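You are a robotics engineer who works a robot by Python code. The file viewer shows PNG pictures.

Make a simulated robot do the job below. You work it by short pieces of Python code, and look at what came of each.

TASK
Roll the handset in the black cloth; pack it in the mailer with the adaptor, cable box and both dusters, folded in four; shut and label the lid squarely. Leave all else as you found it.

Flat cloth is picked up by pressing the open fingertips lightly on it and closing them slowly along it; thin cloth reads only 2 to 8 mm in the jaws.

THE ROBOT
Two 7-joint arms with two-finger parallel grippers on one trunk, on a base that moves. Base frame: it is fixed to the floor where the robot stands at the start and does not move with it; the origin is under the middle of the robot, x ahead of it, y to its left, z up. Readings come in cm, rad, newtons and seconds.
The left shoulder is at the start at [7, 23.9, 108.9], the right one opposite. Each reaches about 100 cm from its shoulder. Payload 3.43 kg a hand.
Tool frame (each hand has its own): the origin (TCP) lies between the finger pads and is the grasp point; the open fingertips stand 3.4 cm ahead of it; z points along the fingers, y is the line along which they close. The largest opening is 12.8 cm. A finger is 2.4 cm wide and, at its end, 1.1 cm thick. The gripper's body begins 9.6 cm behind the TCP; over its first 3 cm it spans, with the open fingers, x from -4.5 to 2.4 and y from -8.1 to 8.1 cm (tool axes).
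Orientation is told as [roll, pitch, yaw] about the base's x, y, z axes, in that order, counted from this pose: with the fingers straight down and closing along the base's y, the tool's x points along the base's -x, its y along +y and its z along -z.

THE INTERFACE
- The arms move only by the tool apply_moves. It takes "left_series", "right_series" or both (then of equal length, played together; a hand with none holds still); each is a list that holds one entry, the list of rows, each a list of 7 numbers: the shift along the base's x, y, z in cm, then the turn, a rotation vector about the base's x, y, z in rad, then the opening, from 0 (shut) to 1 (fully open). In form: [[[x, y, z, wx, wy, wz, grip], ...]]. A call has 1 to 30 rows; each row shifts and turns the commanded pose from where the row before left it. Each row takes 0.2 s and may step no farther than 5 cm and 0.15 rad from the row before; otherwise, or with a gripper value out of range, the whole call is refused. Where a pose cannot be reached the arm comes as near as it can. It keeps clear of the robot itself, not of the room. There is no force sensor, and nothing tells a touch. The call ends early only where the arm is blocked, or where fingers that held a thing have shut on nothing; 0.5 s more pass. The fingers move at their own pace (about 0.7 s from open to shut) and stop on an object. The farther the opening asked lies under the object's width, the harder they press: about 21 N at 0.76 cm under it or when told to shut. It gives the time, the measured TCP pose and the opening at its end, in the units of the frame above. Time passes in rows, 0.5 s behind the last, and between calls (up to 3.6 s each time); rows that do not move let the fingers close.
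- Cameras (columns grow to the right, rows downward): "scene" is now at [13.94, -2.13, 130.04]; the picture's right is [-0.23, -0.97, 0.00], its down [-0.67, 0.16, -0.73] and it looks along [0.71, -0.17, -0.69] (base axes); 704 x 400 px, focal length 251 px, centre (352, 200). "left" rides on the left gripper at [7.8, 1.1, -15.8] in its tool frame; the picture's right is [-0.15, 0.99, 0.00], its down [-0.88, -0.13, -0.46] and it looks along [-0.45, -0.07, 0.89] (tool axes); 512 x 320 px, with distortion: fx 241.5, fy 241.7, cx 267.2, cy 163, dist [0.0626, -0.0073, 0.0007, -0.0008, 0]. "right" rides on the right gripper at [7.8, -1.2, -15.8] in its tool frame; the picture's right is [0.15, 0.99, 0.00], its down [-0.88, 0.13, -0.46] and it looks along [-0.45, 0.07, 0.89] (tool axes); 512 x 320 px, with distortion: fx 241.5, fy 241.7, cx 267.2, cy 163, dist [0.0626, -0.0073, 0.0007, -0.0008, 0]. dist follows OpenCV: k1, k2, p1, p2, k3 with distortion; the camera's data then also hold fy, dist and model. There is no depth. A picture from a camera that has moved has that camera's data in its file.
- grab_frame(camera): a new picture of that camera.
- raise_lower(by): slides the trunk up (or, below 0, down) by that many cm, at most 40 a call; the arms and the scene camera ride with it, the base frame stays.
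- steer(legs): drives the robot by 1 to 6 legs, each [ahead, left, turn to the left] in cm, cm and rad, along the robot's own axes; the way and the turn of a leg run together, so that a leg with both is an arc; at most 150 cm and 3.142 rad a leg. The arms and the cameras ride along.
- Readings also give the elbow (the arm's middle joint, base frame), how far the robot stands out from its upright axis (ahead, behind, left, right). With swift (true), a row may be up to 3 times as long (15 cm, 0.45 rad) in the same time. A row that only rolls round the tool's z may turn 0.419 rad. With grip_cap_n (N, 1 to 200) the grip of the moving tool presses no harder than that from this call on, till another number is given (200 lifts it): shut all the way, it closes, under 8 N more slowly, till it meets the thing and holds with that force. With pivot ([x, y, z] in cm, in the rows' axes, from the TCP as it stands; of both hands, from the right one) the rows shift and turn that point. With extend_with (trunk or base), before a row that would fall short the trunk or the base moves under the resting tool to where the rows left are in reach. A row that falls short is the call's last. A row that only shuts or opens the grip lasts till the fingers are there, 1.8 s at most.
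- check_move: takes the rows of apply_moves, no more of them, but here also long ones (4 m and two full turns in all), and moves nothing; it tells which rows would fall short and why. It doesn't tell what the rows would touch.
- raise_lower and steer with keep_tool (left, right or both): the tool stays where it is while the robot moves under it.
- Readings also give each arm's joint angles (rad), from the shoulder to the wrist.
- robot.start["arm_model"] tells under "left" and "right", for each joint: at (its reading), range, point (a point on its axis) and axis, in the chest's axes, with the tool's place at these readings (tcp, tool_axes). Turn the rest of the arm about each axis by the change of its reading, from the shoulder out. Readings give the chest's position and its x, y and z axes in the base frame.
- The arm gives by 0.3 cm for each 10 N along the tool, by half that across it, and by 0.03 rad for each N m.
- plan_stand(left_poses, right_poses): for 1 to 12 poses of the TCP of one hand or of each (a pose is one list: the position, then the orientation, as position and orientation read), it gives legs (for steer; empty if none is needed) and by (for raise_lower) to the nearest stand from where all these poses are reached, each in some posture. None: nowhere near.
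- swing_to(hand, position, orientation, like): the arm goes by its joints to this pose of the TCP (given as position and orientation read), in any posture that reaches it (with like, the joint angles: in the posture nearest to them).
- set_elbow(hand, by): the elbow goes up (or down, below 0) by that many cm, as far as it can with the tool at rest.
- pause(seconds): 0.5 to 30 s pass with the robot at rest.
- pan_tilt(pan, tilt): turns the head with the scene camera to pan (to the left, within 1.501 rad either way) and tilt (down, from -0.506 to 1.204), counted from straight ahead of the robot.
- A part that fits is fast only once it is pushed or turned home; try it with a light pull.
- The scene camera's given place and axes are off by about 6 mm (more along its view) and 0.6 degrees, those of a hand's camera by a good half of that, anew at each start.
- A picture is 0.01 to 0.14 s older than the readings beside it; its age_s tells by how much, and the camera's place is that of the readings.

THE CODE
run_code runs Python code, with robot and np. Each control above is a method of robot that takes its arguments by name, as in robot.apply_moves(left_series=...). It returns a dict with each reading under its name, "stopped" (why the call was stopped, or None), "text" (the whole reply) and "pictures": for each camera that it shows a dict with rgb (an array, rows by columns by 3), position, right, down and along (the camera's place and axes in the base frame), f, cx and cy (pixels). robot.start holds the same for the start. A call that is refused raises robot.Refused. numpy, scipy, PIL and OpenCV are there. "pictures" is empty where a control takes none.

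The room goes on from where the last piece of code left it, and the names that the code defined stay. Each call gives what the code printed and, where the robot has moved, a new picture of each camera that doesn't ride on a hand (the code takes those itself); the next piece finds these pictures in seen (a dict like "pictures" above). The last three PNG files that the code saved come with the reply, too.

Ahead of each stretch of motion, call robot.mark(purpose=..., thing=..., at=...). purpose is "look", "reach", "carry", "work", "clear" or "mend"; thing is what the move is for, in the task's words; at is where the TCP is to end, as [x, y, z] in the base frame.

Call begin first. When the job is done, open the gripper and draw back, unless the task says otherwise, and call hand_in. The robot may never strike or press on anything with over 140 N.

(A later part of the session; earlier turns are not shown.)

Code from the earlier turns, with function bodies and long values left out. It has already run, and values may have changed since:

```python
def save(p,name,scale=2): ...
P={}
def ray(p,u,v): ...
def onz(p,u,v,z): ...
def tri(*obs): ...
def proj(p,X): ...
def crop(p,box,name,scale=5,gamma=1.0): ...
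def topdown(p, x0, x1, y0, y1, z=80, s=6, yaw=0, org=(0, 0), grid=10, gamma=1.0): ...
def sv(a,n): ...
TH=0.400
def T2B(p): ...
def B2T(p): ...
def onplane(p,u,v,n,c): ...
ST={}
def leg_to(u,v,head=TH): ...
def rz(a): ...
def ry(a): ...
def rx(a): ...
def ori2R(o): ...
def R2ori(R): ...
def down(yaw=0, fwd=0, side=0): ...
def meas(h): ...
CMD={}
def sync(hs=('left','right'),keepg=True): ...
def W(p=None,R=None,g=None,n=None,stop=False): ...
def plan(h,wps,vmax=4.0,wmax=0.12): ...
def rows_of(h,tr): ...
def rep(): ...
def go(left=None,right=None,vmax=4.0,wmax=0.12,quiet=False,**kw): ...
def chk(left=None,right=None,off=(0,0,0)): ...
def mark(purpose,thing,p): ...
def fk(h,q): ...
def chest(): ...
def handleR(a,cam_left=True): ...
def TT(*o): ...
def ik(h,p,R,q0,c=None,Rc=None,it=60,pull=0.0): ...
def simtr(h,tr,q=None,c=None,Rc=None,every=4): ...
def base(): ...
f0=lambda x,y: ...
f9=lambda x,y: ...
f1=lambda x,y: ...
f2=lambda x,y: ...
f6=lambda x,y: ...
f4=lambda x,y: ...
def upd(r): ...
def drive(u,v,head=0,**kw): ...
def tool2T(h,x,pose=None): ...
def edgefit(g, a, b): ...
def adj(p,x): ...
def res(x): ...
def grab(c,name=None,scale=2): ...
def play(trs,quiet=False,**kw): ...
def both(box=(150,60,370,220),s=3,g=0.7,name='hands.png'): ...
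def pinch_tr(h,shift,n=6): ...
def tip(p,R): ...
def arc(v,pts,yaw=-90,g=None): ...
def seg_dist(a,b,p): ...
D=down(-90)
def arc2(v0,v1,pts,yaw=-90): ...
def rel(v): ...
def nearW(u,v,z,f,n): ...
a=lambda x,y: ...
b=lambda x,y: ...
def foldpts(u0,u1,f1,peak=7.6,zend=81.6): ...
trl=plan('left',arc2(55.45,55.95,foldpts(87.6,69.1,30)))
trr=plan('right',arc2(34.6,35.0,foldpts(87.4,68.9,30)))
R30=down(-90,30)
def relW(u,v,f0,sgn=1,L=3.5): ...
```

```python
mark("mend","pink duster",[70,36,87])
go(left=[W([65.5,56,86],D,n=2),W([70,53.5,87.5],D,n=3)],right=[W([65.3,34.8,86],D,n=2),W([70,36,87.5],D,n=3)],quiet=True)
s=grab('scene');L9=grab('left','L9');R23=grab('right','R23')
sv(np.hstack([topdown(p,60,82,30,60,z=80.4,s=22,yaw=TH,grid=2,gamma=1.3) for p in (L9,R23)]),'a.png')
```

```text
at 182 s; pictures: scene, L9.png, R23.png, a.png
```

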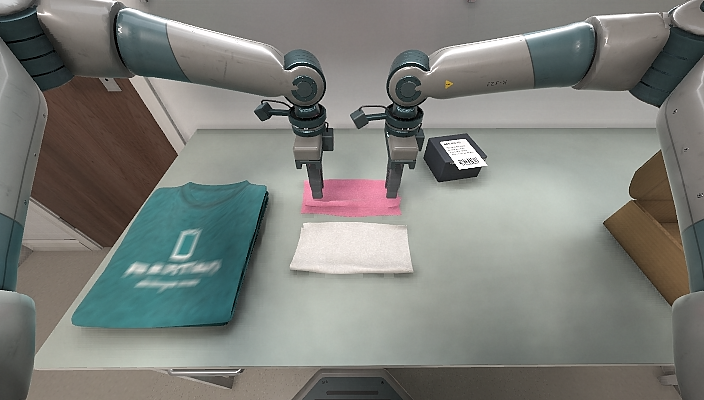

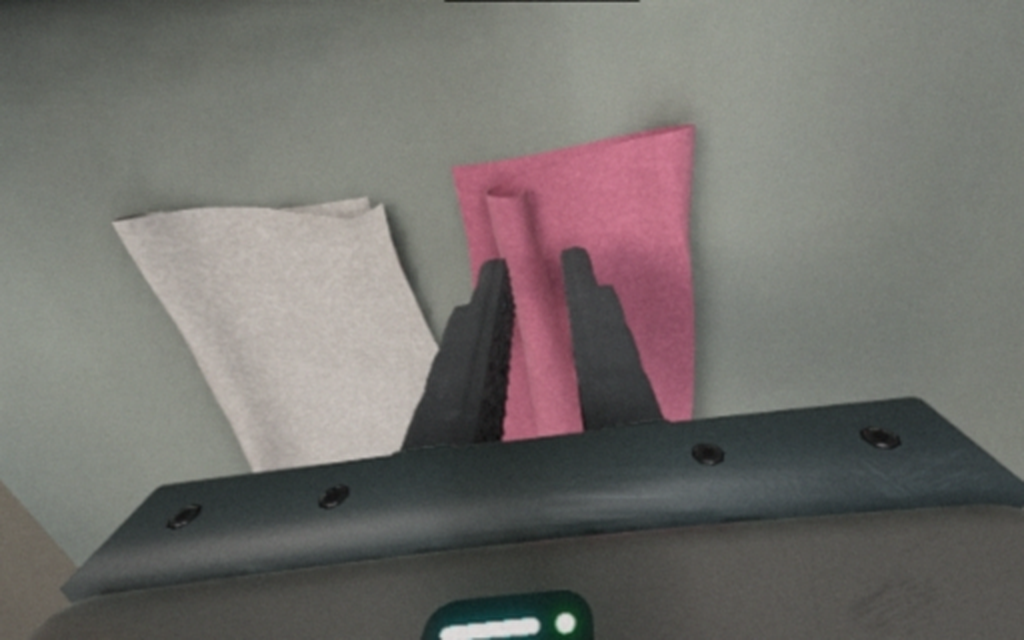

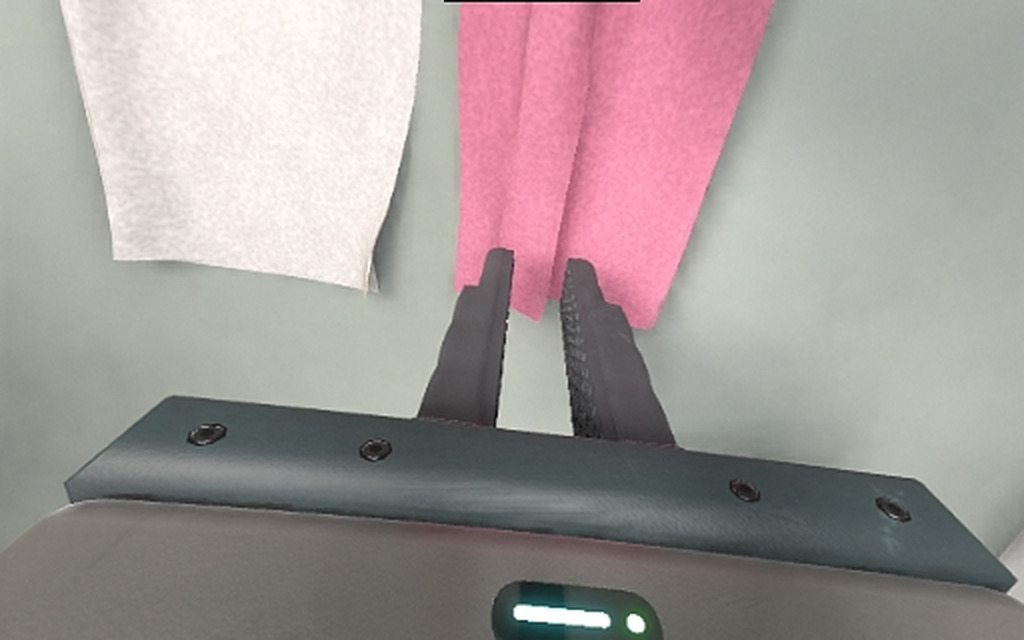

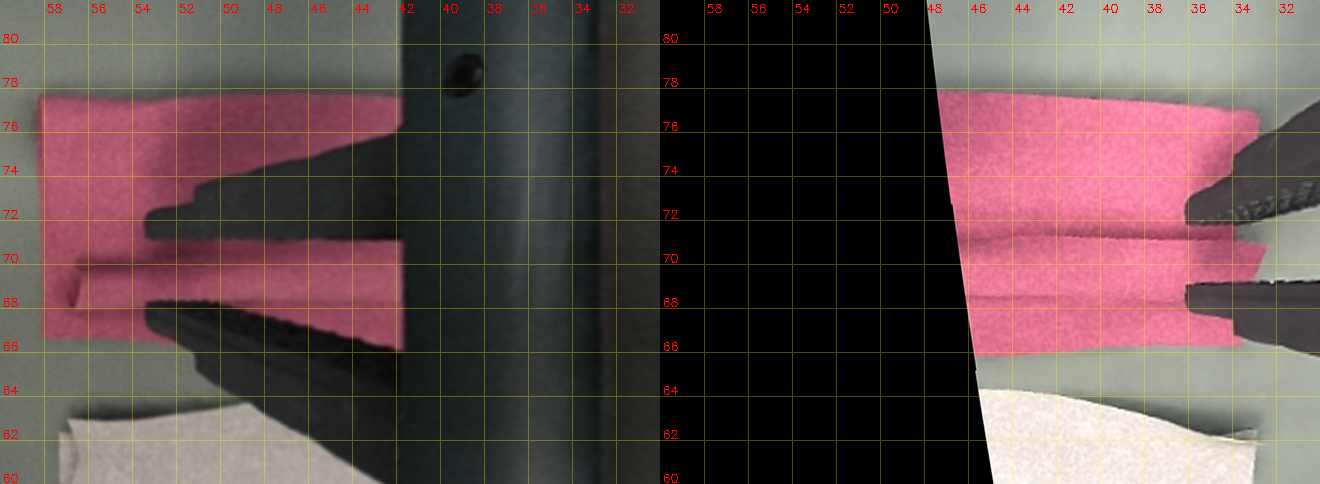

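```python
mark("mend","pink duster",[68.1,37,83.8])
go(left=[W([69.3,54,85.5],D,4.2,n=2),W([69.3,54,83.78],n=2)],right=[W([69.5,37,85.5],D,4.4,n=2),W([69.5,37,83.78],n=2)],quiet=True)
both(name='a.png',g=1.2)
def cl(h,uend):
    p,R,g=CMD[h];gs=list(np.linspace(g,1.3,6)[1:])
    return [(p+np.array([(uend-p[0])*(g-gg)/(g-0.3),0,0]),R,gg) for gg in gs]
play({'left':cl('left',68.0),'right':cl('right',68.0)})
both(g=1.2)
```

```text
rows 5
 left: p=[68.27 54.02 83.84] err=[-0.06  0.02  0.06] rot_err=[-0.11 -0.    0.16] g=1.32 elbow=[ 60.    85.16 118.4 ] q=[1.84, 0.452, -1.962, 1.95, 1.7, -1.232, -0.141]
 right: p=[68.31 37.   83.88] err=[-0.06 -0.    0.1 ] rot_err=[ 0.11 -0.29 -0.01] g=1.26 elbow=[ 60.36   5.1  116.4 ] q=[1.782, 0.457, -1.883, 1.946, -1.478, 1.299, -0.122]
 base [14.33 45.1 ] 0.008 chest z 109.01 t 185.1
at 185 s; pictures: scene, a.png, hands.png
```

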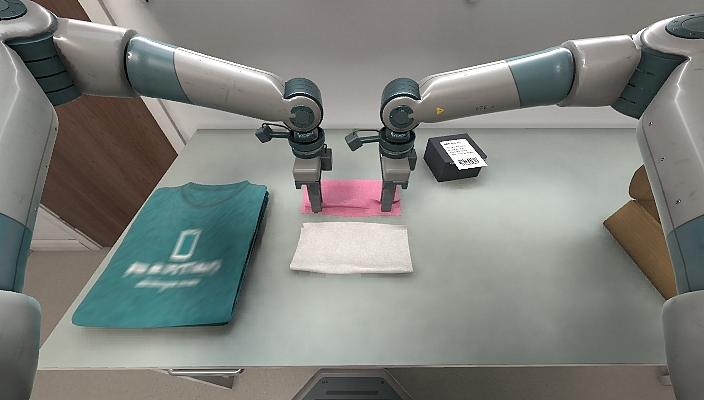

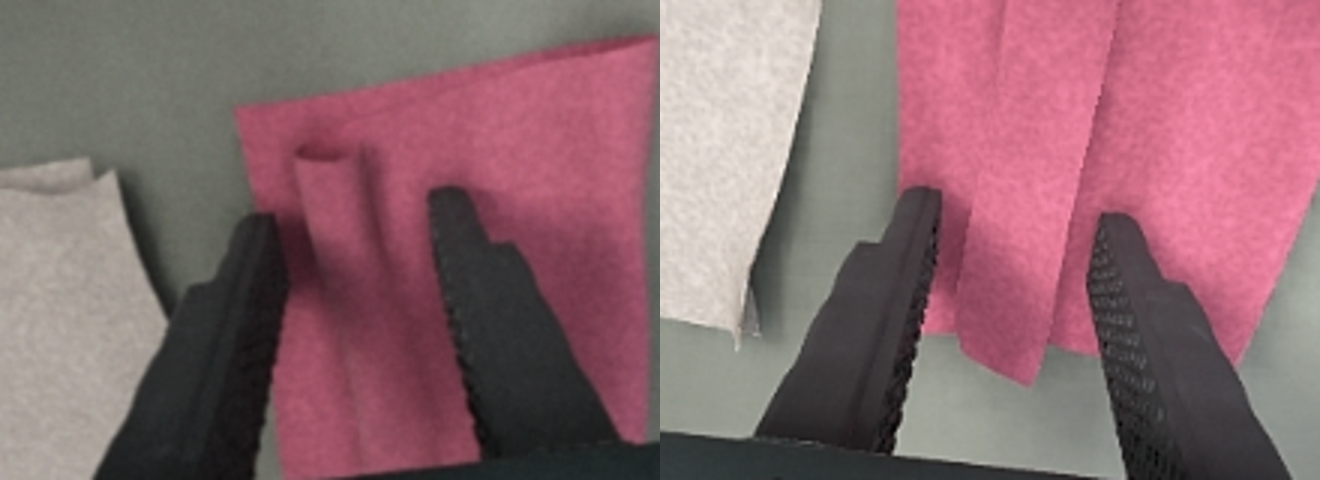

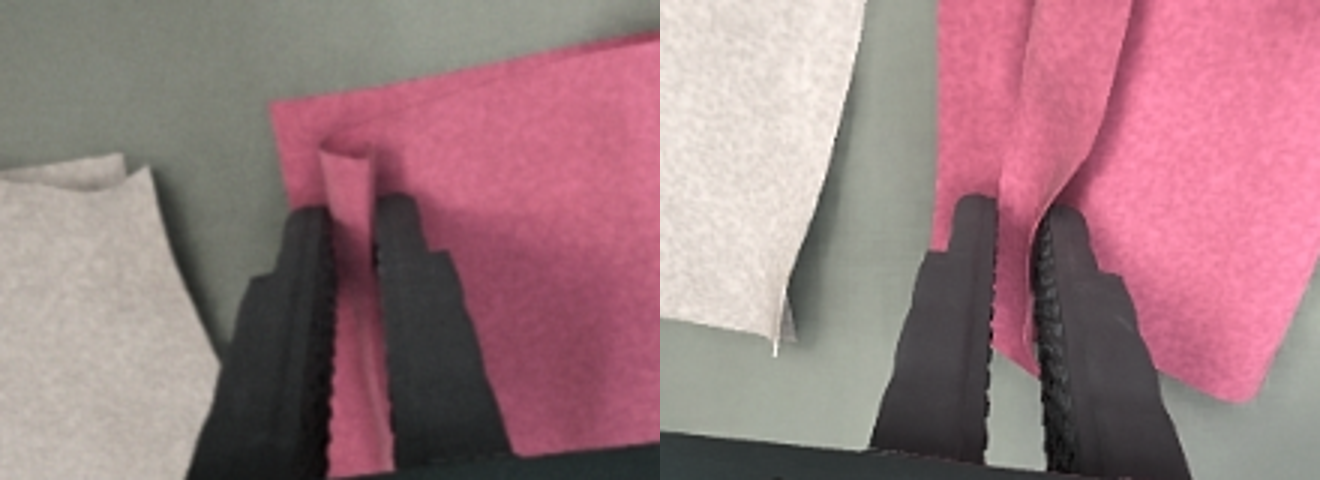

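```python
R15=down(-90,15)
go(left=[W([67.95,54,83.8],g=0,n=1),W(n=3,stop=True),W(tip([69.8,54.3,85.5],R15),R15,n=4)],right=[W([67.95,37,83.8],g=0,n=1),W(n=3,stop=True),W(tip([69.8,36.7,85.5],R15),R15,n=4)])
both(box=(110,0,400,220),s=2,g=1.2);s=grab('scene');crop(s,(280,150,430,240),'a.png',8,1.3)
```

```text
rows 8
 left: p=[68.82 54.25 88.87] err=[-0.1  -0.05  0.09] rot_err=[-0.4   0.22 -0.01] g=0.22 elbow=[ 58.14  86.16 122.9 ] q=[1.963, 0.476, -1.969, 2.122, 1.492, -1.216, 0.066]
 right: p=[68.81 36.78 88.86] err=[-0.11  0.08  0.08] rot_err=[0.4  0.22 0.1 ] g=0.18 elbow=[ 58.88   4.2  120.9 ] q=[1.904, 0.48, -1.892, 2.117, -1.669, 1.285, 0.072]
 base [14.33 45.1 ] 0.008 chest z 108.94 t 187.2
at 187 s; pictures: scene, hands.png, a.png
```

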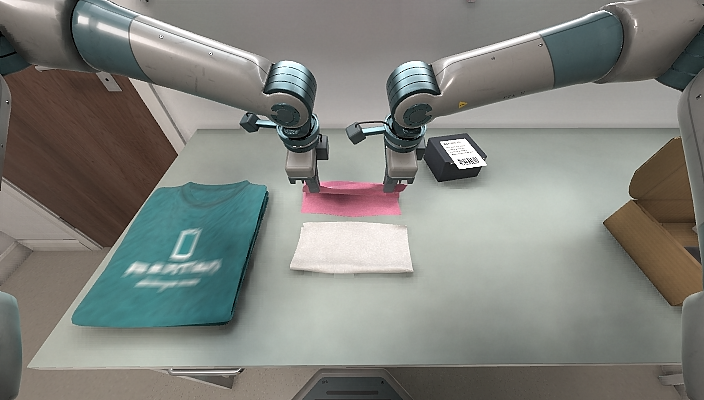

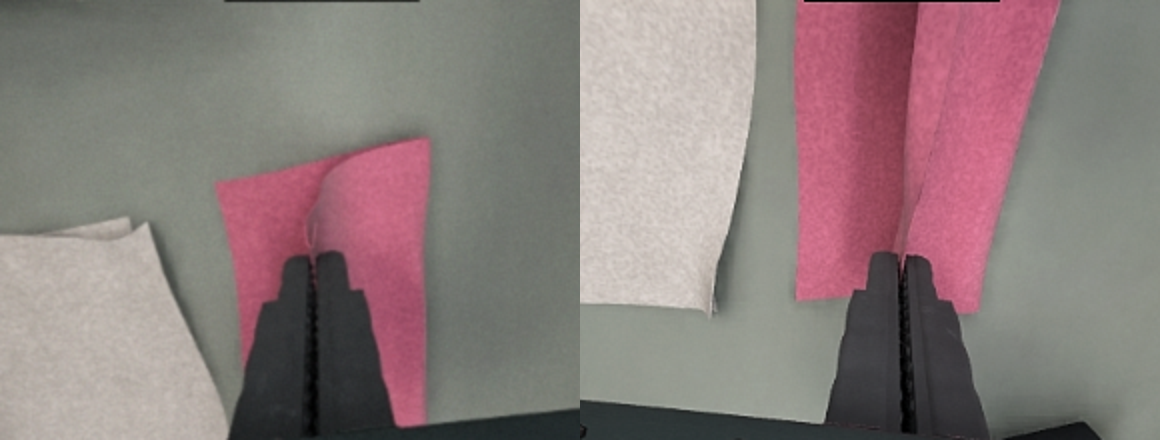

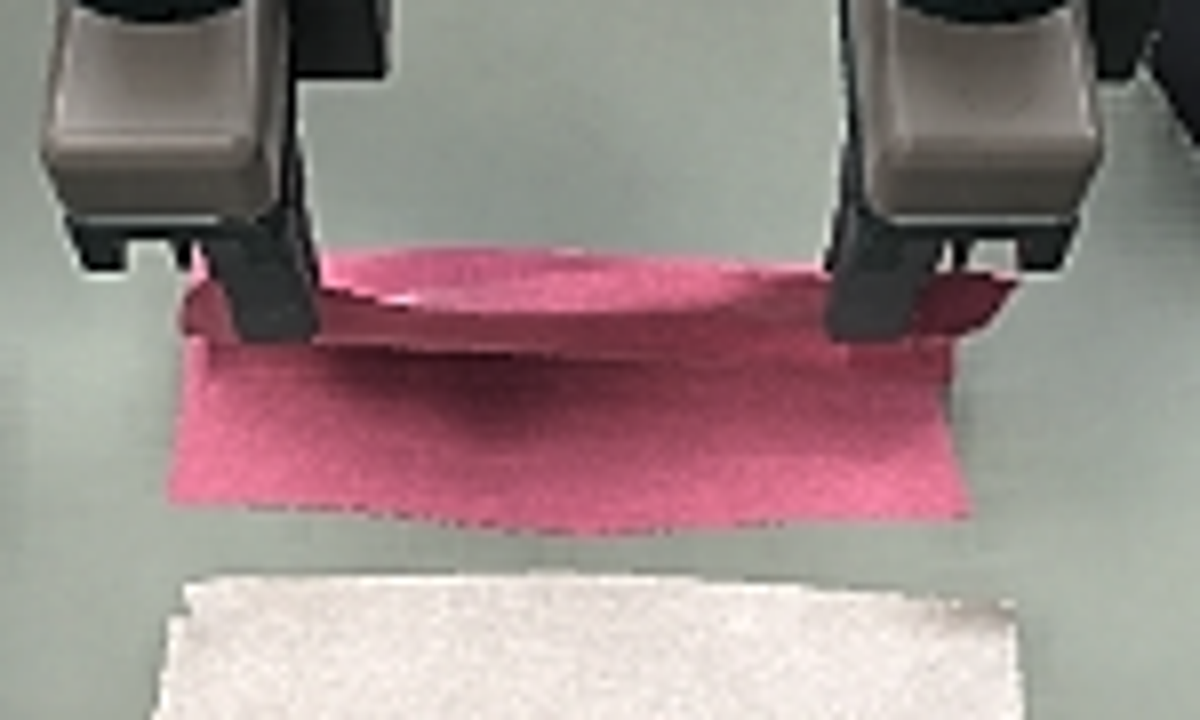

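```python
R25=down(-90,28)
go(left=[W(tip([72.5,54.4,89.3],R25),R25,n=2),W(tip([76,54.45,91.3],R25),n=3)],right=[W(tip([72.5,36.6,89.3],R25),R25,n=2),W(tip([76,36.55,91.3],R25),n=3)])
both(box=(110,0,400,220),s=2,g=1.2);s=grab('scene');crop(s,(280,130,430,230),'a.png',8,1.3)
```

```text
rows 5
 left: p=[74.27 54.3  94.45] err=[-0.13 -0.15  0.15] rot_err=[-0.29  0.1  -0.01] g=0.22 elbow=[ 56.9   86.04 125.9 ] q=[2.044, 0.475, -1.967, 2.098, 1.344, -1.227, 0.096]
 right: p=[74.29 36.68 94.38] err=[-0.12  0.13  0.08] rot_err=[ 0.29 -0.07  0.39] g=0.18 elbow=[ 57.91   3.96 123.4 ] q=[1.97, 0.485, -1.876, 2.094, -1.826, 1.309, 0.082]
 base [14.33 45.1 ] 0.008 chest z 109.01 t 188.7
at 189 s; pictures: scene, hands.png, a.png
```

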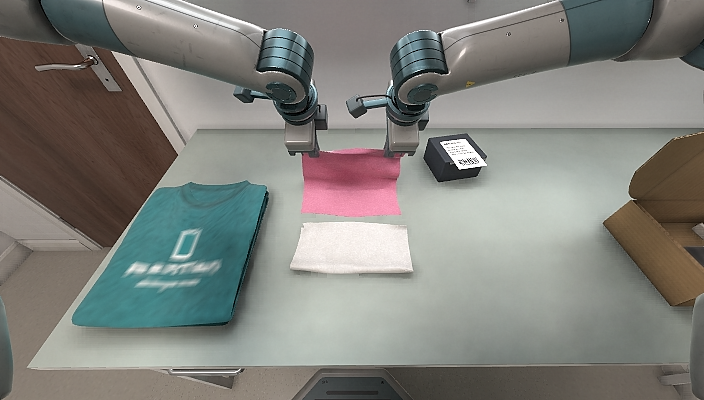

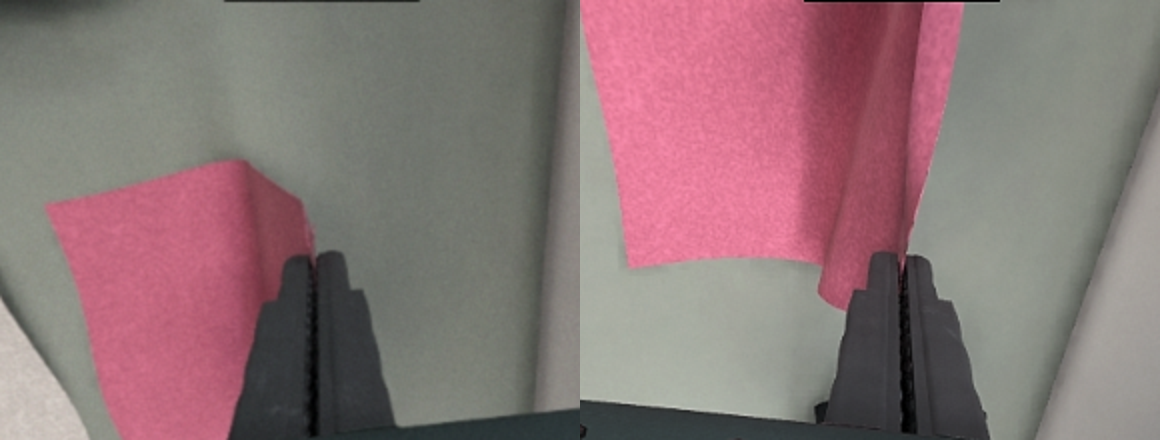

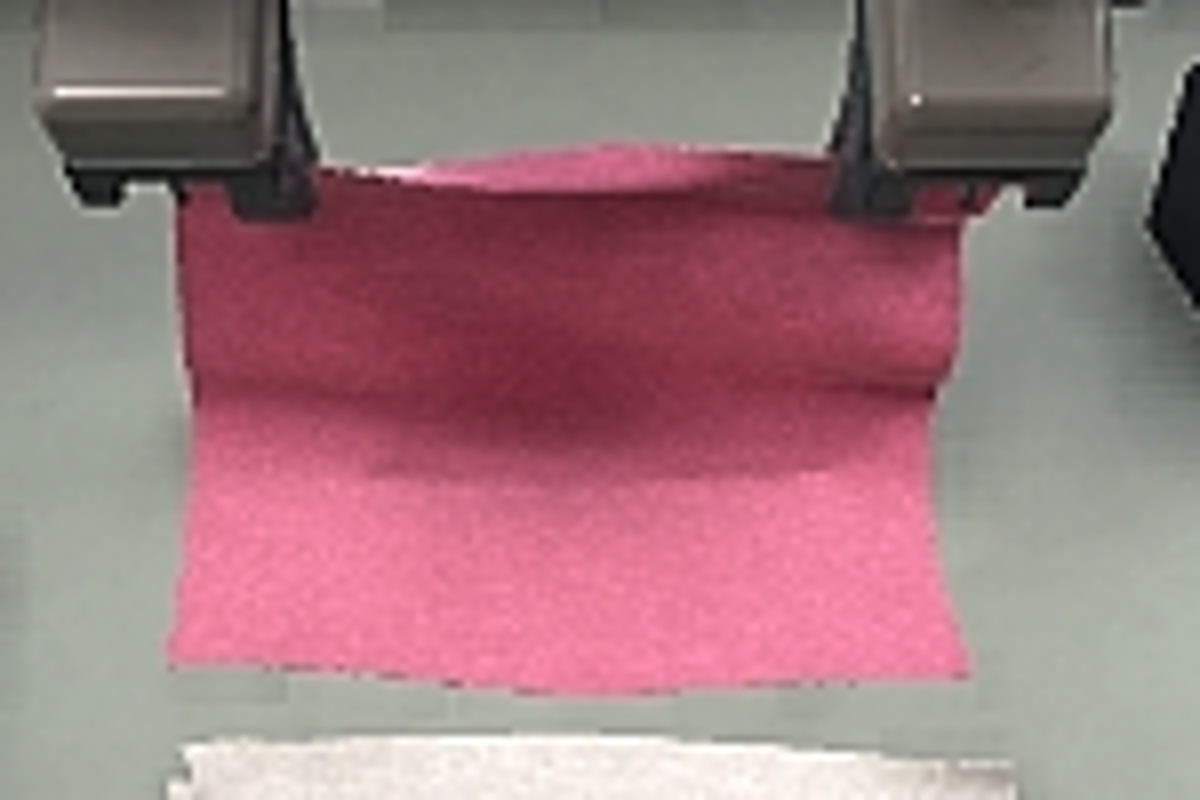

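```python
Ra=down(-90,38);Rb=down(-90,46)
go(left=[W(tip([71.8,54.4,88.3],Ra),Ra,n=3),W(tip([69.2,54.35,84.6],Rb),Rb,n=2),W(tip([68.4,54.3,82.1],Rb),n=2)],right=[W(tip([71.8,36.7,88.3],Ra),Ra,n=3),W(tip([69.2,36.8,84.6],Rb),Rb,n=2),W(tip([68.4,36.9,82.1],Rb),n=2)],quiet=True)
both(box=(110,0,400,220),s=2,g=1.2,name='a.png')
def relW2(u,v):
    Rm=down(-90,32);Rc=down(-90,12)
    return [W(g=1.7,n=2,stop=True),W(tip([u-1.4,v,81.6],Rm),Rm,n=3),W(tip([u-3.0,v,80.9],Rc),Rc,n=3)]
go(left=relW2(68.4,54.3),right=relW2(68.4,36.9))
both(box=(110,0,400,220),s=2,g=1.2);s=grab('scene');crop(s,(280,150,430,240),'b.png',8,1.3)
```

```text
rows 8
 left: p=[64.67 54.25 84.35] err=[-0.02 -0.05  0.12] rot_err=[-0.17  0.08 -0.01] g=1.66 elbow=[ 59.05  85.23 121.3 ] q=[1.923, 0.452, -2.033, 2.213, 1.428, -1.173, 0.188]
 right: p=[64.66 36.95 84.32] err=[-0.03  0.05  0.09] rot_err=[ 0.11  0.03 -0.01] g=1.72 elbow=[ 59.83   4.89 118.5 ] q=[1.843, 0.461, -1.936, 2.206, -1.733, 1.267, 0.188]
 base [14.33 45.1 ] 0.008 chest z 108.93 t 194.9
at 195 s; pictures: scene, a.png, hands.png, b.png
```

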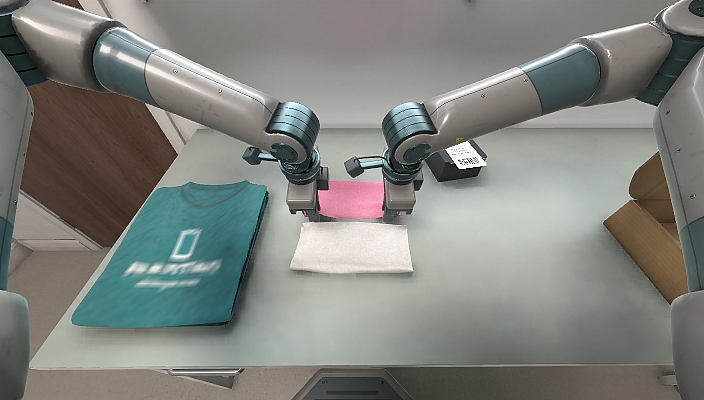

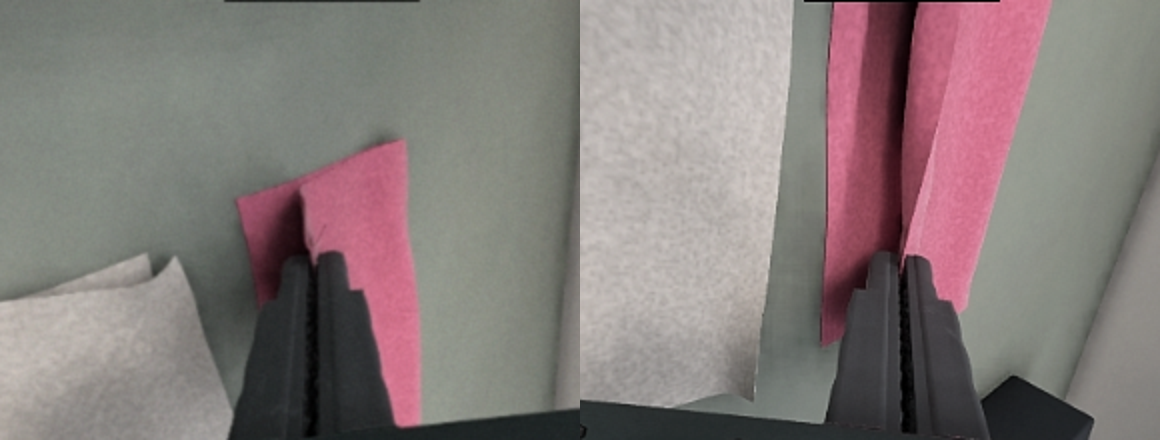

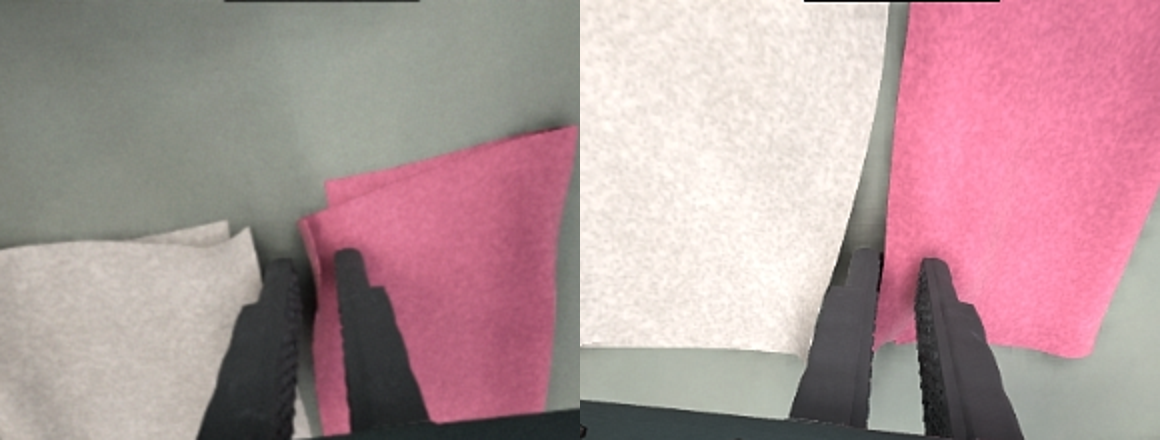

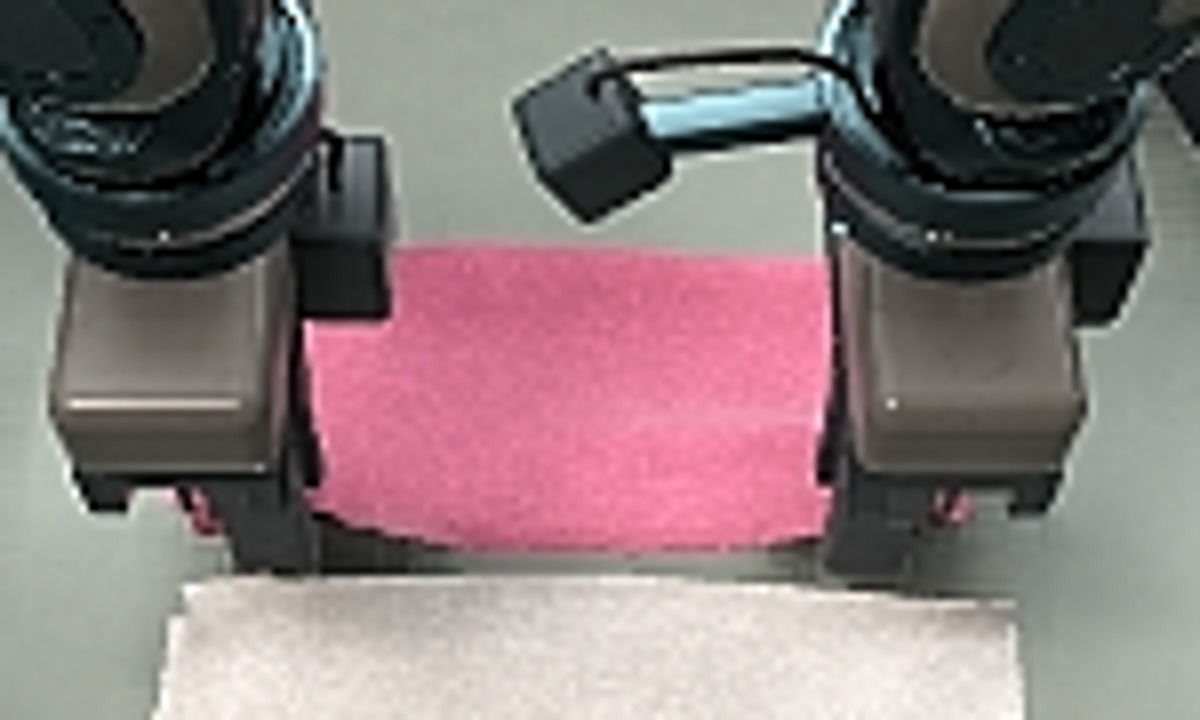

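```python
D0=down(0)
mark("reach","white duster",[56.3,56.5,88])
go(left=[W([64.3,54.3,87.5],down(-85,5),n=2),W([55.5,56.3,89.5],D0,3.6)],right=[W([64.3,36.5,87.5],down(-85,5),n=2),W([62,2,94],D0,3.6)],wmax=0.145)
s=grab('scene','s14');L9=grab('left','L9')
sv(np.hstack([topdown(p,46,82,28,64,z=80.4,s=18,yaw=TH,grid=2,gamma=1.3) for p in (L9,s)]),'a.png')
```

```text
rows 15
 left: p=[55.47 56.23 89.57] err=[-0.03 -0.07  0.07] rot_err=[ 0.   -0.    0.06] g=3.48 elbow=[ 55.83  87.36 126.9 ] q=[2.084, 0.506, -2.023, 2.353, 1.775, -1.136, 1.7]
 right: p=[61.92  1.92 94.09] err=[-0.08 -0.08  0.09] rot_err=[ 0.29 -0.11  0.  ] g=3.6 elbow=[ 35.18 -19.   114.6 ] q=[2.012, 1.288, -1.84, 2.066, -1.391, 1.646, -2.372]
 base [14.33 45.1 ] 0.008 chest z 108.97 t 199.2
at 199 s; pictures: scene, s14.png, L9.png, a.png
```

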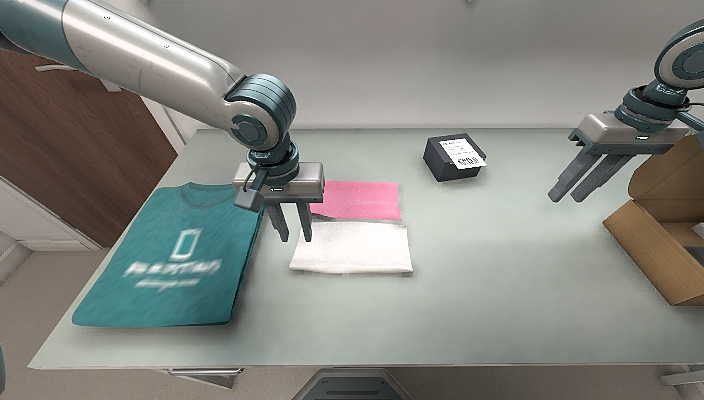

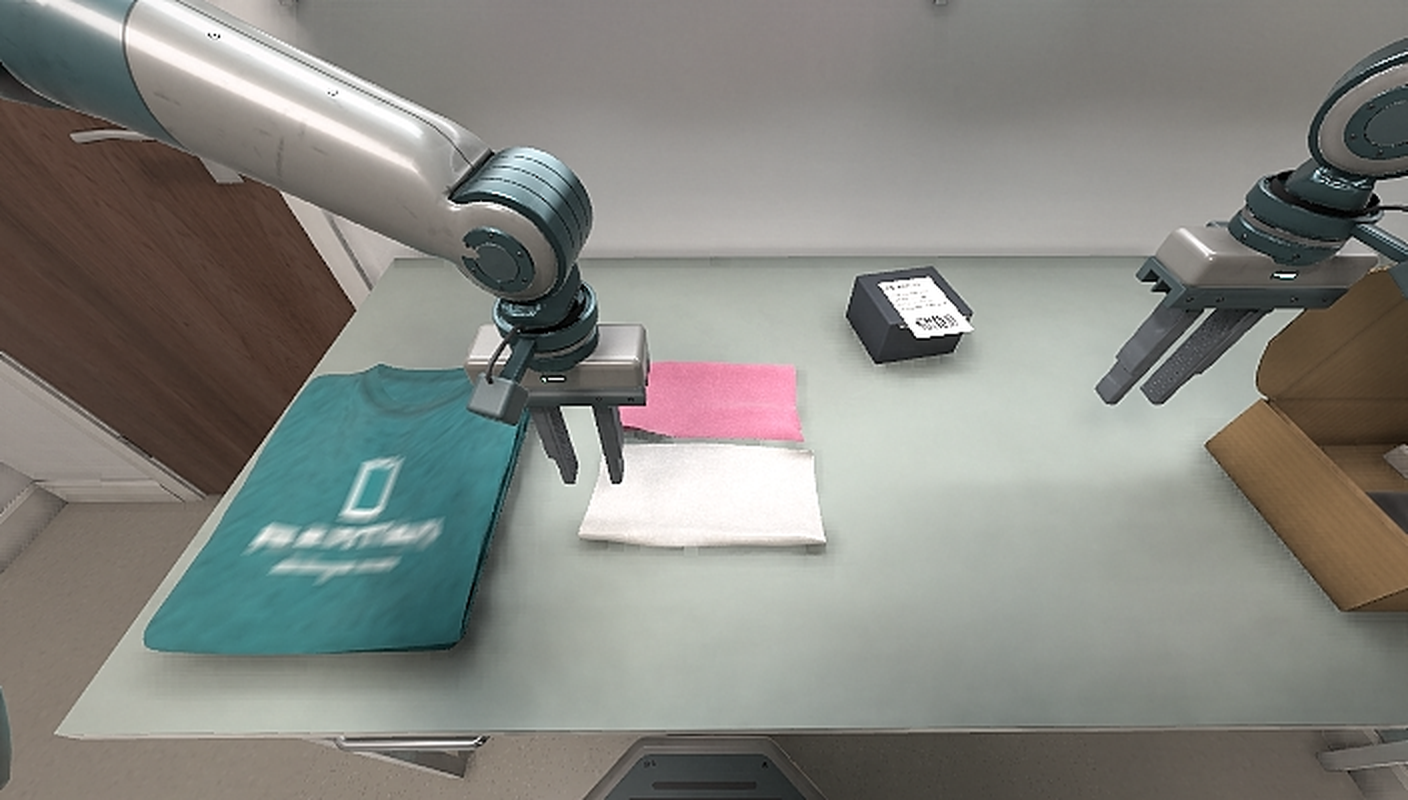

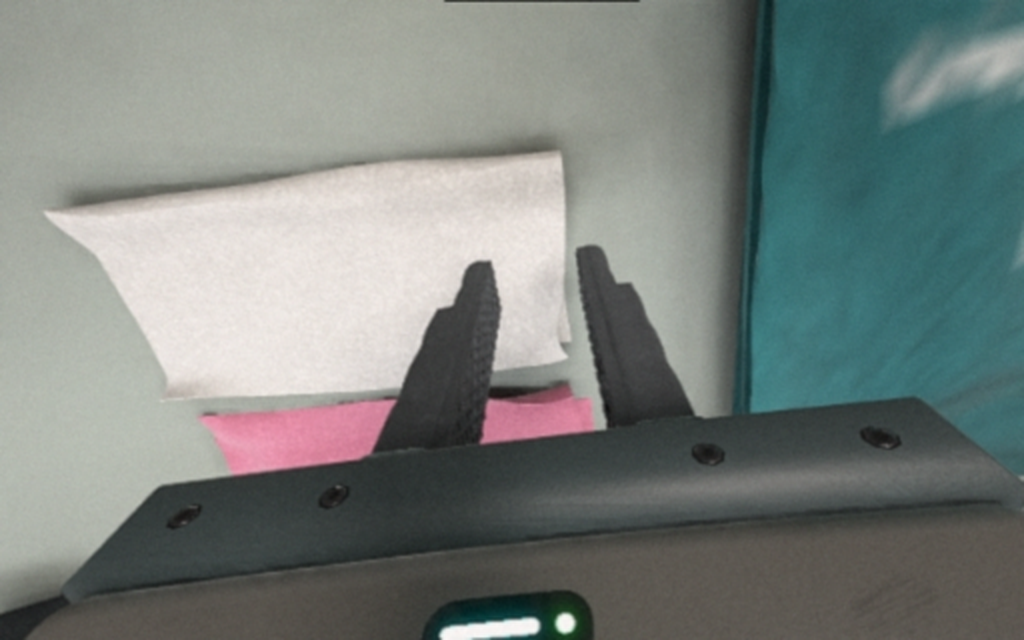

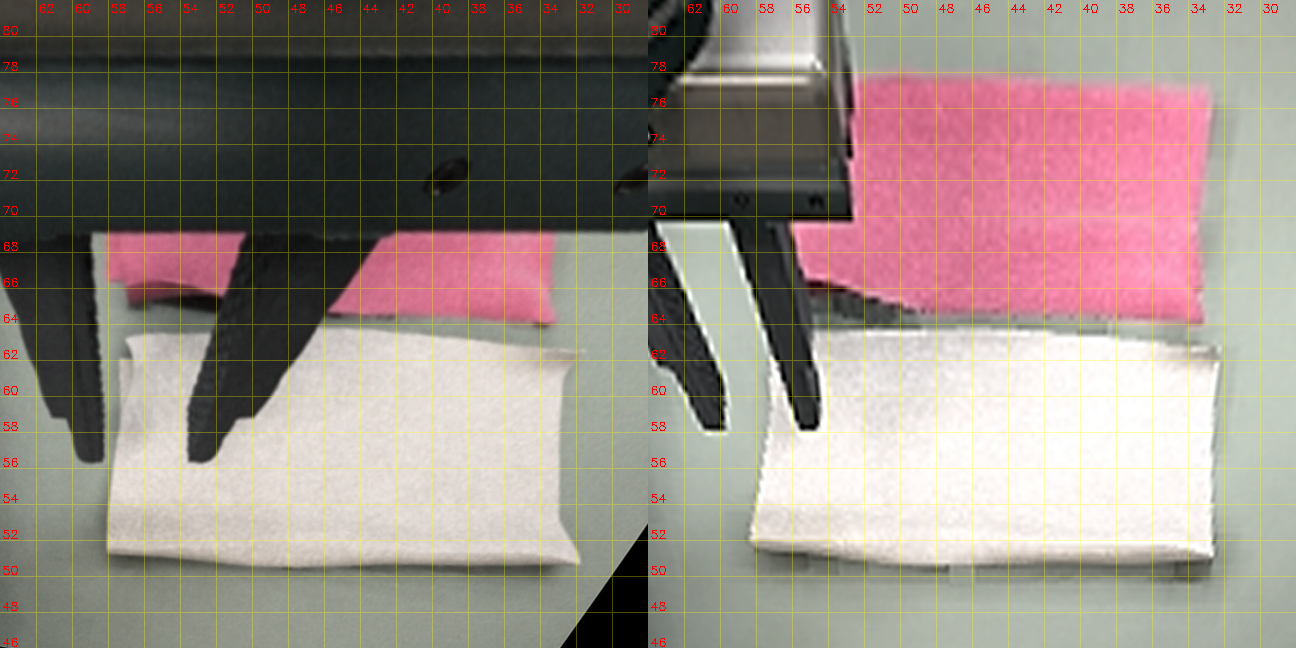

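```python
Rs=down(3,0,-3)
mark("reach","white duster",tip([56.6,56.25,80.0],Rs))
go(left=[W(tip([56.6,56.25,82],Rs),Rs,3.7,n=2),W(tip([56.6,56.25,80.0],Rs),n=3)])
def one(h,name,box=(130,20,400,220),s=4,g=1.2):
    p=grab(h);P['h'+h]=p;crop(p,box,name,s,g);return p
one('left','a.png')
mark("work","white duster",tip([56.6,54.5,80.0],Rs))
play({'left':pinch_tr('left',[0.05,-1,0],6)})
one('left','b.png')
```

```text
rows 5
 left: p=[56.56 56.31 83.55] err=[-0.04 -0.12  0.15] rot_err=[0.18 0.14 0.1 ] g=3.76 elbow=[ 57.5   87.73 122.5 ] q=[1.97, 0.515, -2.105, 2.339, 1.597, -1.051, 1.778]
 right: p=[61.91  1.93 94.1 ] err=[-0.09 -0.07  0.1 ] rot_err=[ 0.29 -0.11  0.  ] g=3.6 elbow=[ 35.18 -19.   114.6 ] q=[2.012, 1.288, -1.838, 2.066, -1.391, 1.648, -2.372]
 base [14.33 45.1 ] 0.008 chest z 108.94 t 200.5
rows 8
 left: p=[56.58 54.77 83.68] err=[-0.11 -0.01  0.28] rot_err=[0.19 0.03 0.27] g=0.96 elbow=[ 58.27  86.21 122.5 ] q=[1.962, 0.475, -2.086, 2.321, 1.606, -1.051, 1.806]
 right: p=[61.88  1.98 94.09] err=[-0.12 -0.02  0.09] rot_err=[ 0.29 -0.11  0.  ] g=3.6 elbow=[ 35.18 -19.   114.6 ] q=[2.012, 1.288, -1.838, 2.066, -1.391, 1.646, -2.372]
 base [14.33 45.1 ] 0.008 chest z 108.95 t 202.2
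at 202 s; pictures: scene, a.png, b.png
```

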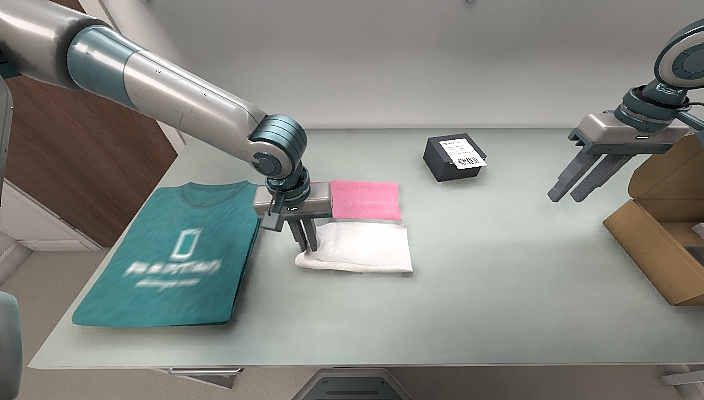

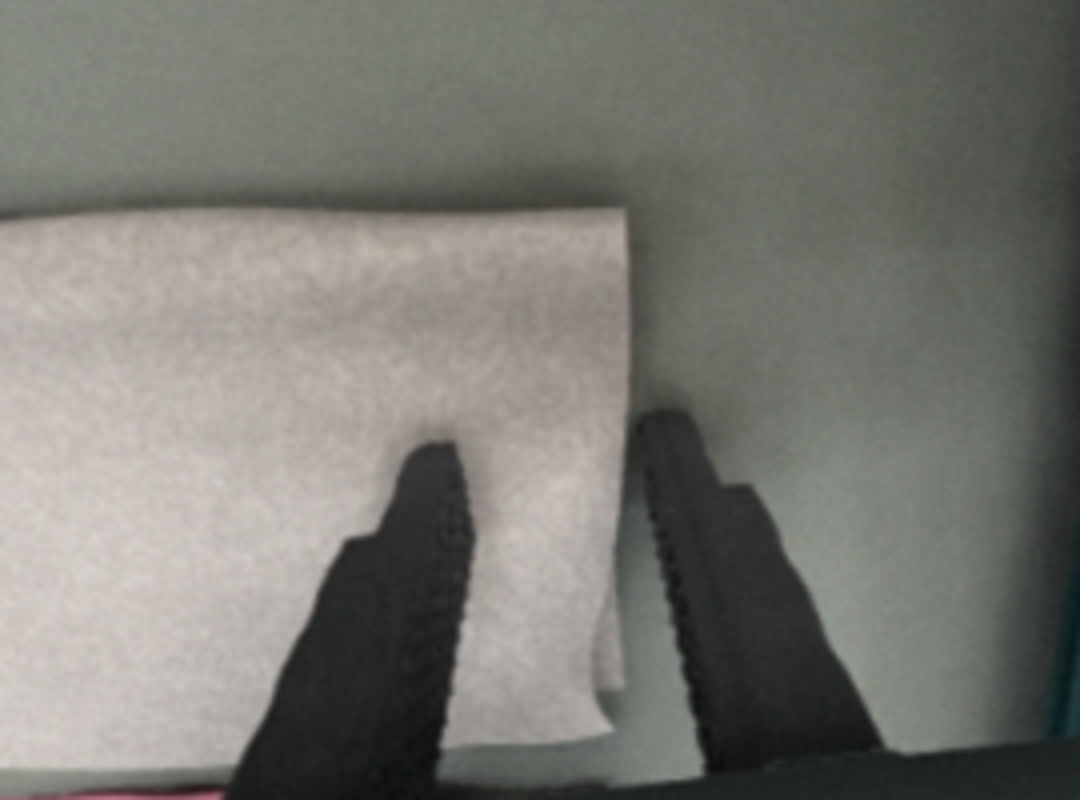

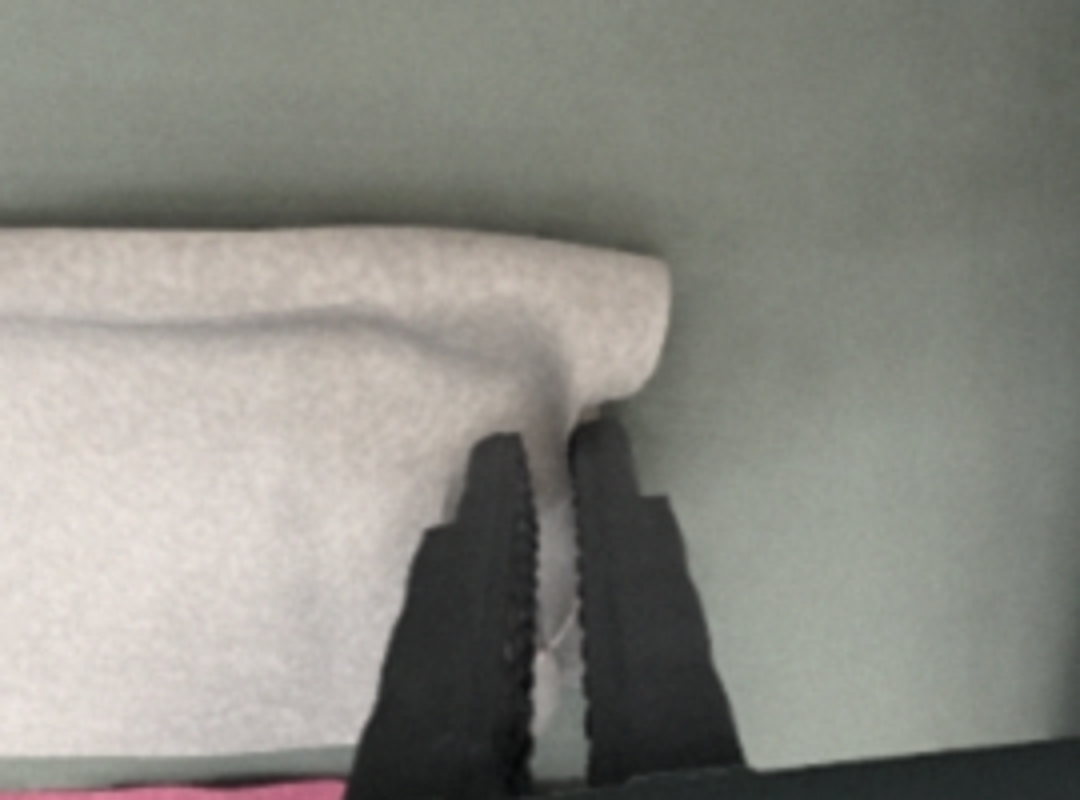

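```python
def arcv(u0,u1,pts,yaw=0):
    out=[]
    for k,(v,z,f,n) in enumerate(pts):
        R=down(yaw,0,f);out.append(W(tip([u0+(u1-u0)*(k+1)/len(pts),v,z],R),R,None,n))
    return out
fp=foldpts(54.5,35.6,42,peak=8.2,zend=82.2);print(np.array(fp))
go(left=[W(n=1)]+arcv(56.6,56.6,fp[:3],2))
one('left','b.png');s=grab('scene');crop(s,(270,170,440,290),'a.png',7,1.6)
```

```text
[[53.55 83.27  2.1   2.  ]
 [50.34 86.71  9.24  2.  ]
 [45.05 88.35 21.    2.  ]
 [40.14 86.87 31.92  2.  ]
 [36.73 83.84 39.48  2.  ]
 [35.6  82.2  42.    2.  ]]
rows 7
 left: p=[56.5  43.75 91.64] err=[-0.1  -0.08  0.12] rot_err=[ 0.1  -0.08  0.2 ] g=0.22 elbow=[ 58.46  65.07 130.  ] q=[2.114, -0.024, -1.969, 1.957, 2.051, -1.395, 1.77]
 right: p=[61.91  2.04 94.14] err=[-0.09  0.04  0.14] rot_err=[ 0.17 -0.11  0.  ] g=3.6 elbow=[ 35.31 -18.95 114.7 ] q=[2.014, 1.285, -1.838, 2.068, -1.389, 1.648, -2.367]
 base [14.33 45.1 ] 0.008 chest z 108.93 t 204.2
at 205 s; pictures: scene, b.png, a.png
```

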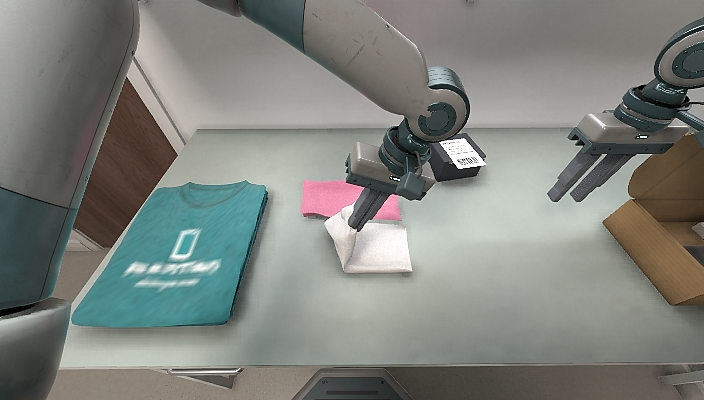

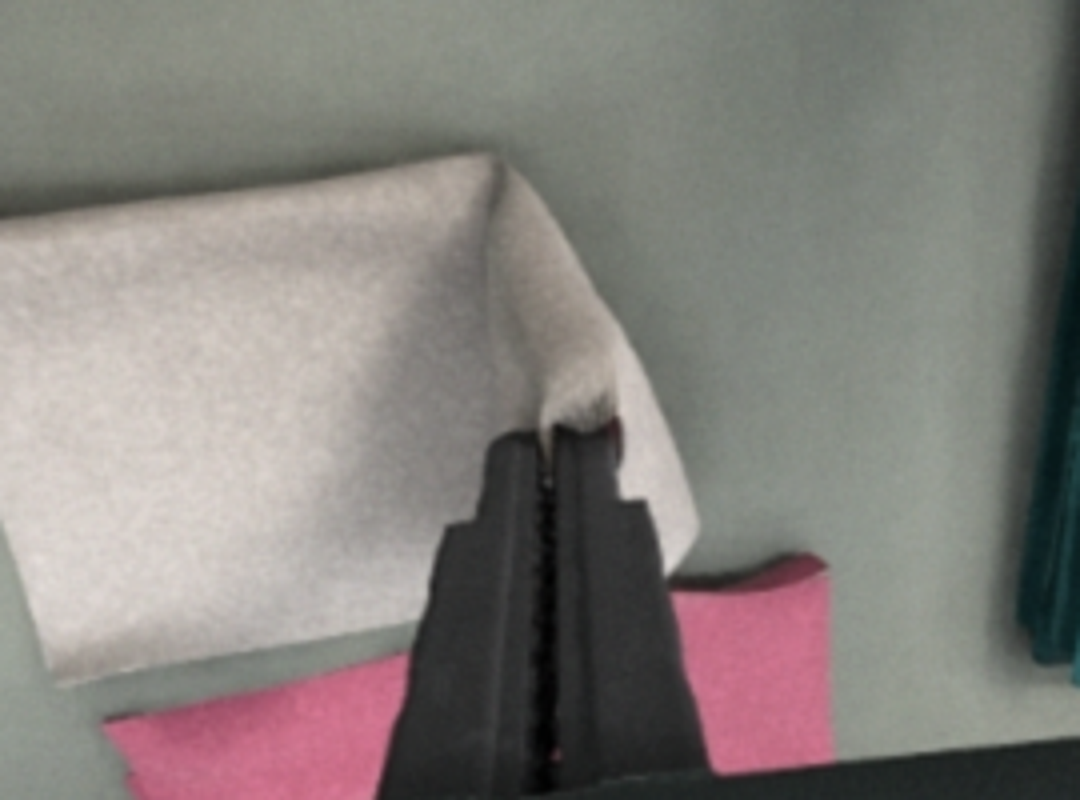

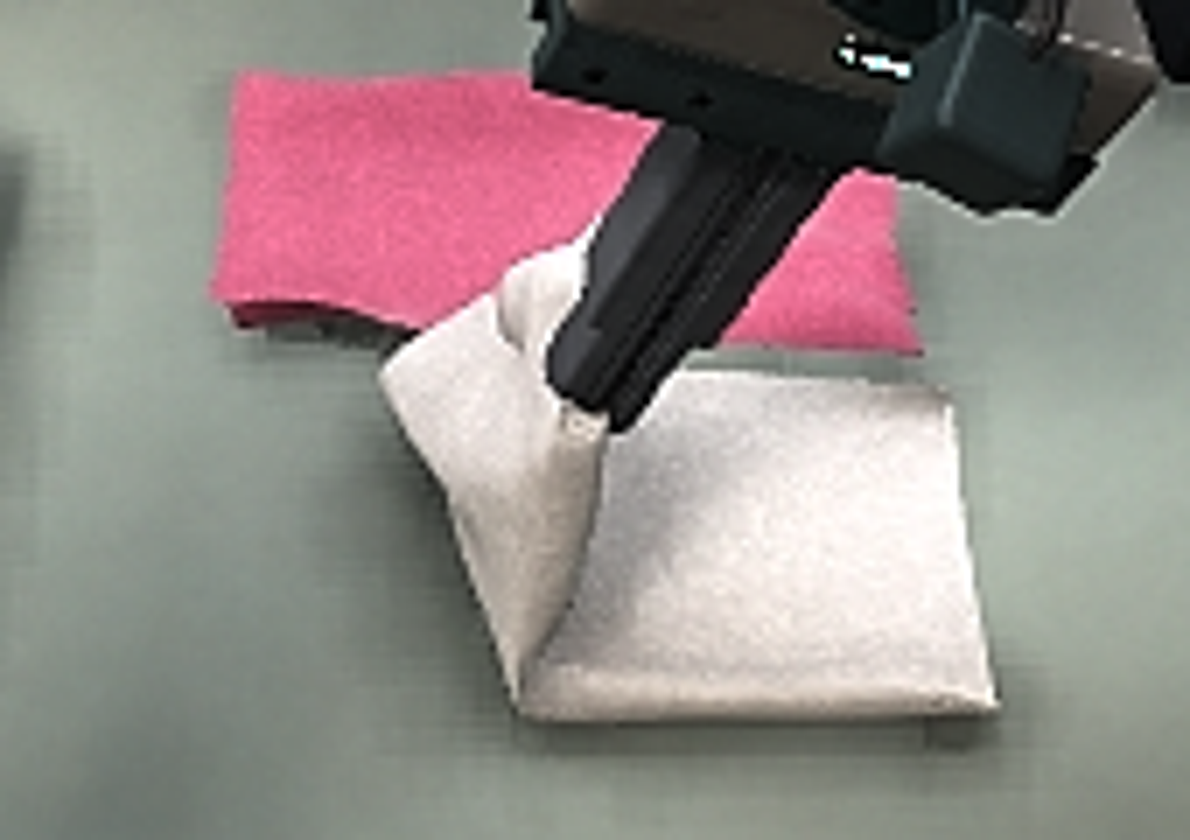

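```python
crop(s,(315,195,385,280),'a.png',13,3.0);crop(P['hleft'],(225,45,330,185),'b.png',8,2.5)
print(B2T(onz(s,270+380/7,170+370/7,80.3)),B2T(onz(s,270+380/7,170+370/7,83)),B2T(onz(s,270+520/7,170+710/7,80.3)))
print(TT((s,270+380/7,170+372/7),(P['hleft'],130+700/4,20+530/4)))
```

```text
[63.29 51.62 80.3 ] [61.31 51.26 83.  ] [50.9  46.62 80.3 ]
(array([61.81, 51.4 , 82.54]), array([0.21, 0.21]))
at 205 s; pictures: a.png, b.png
```

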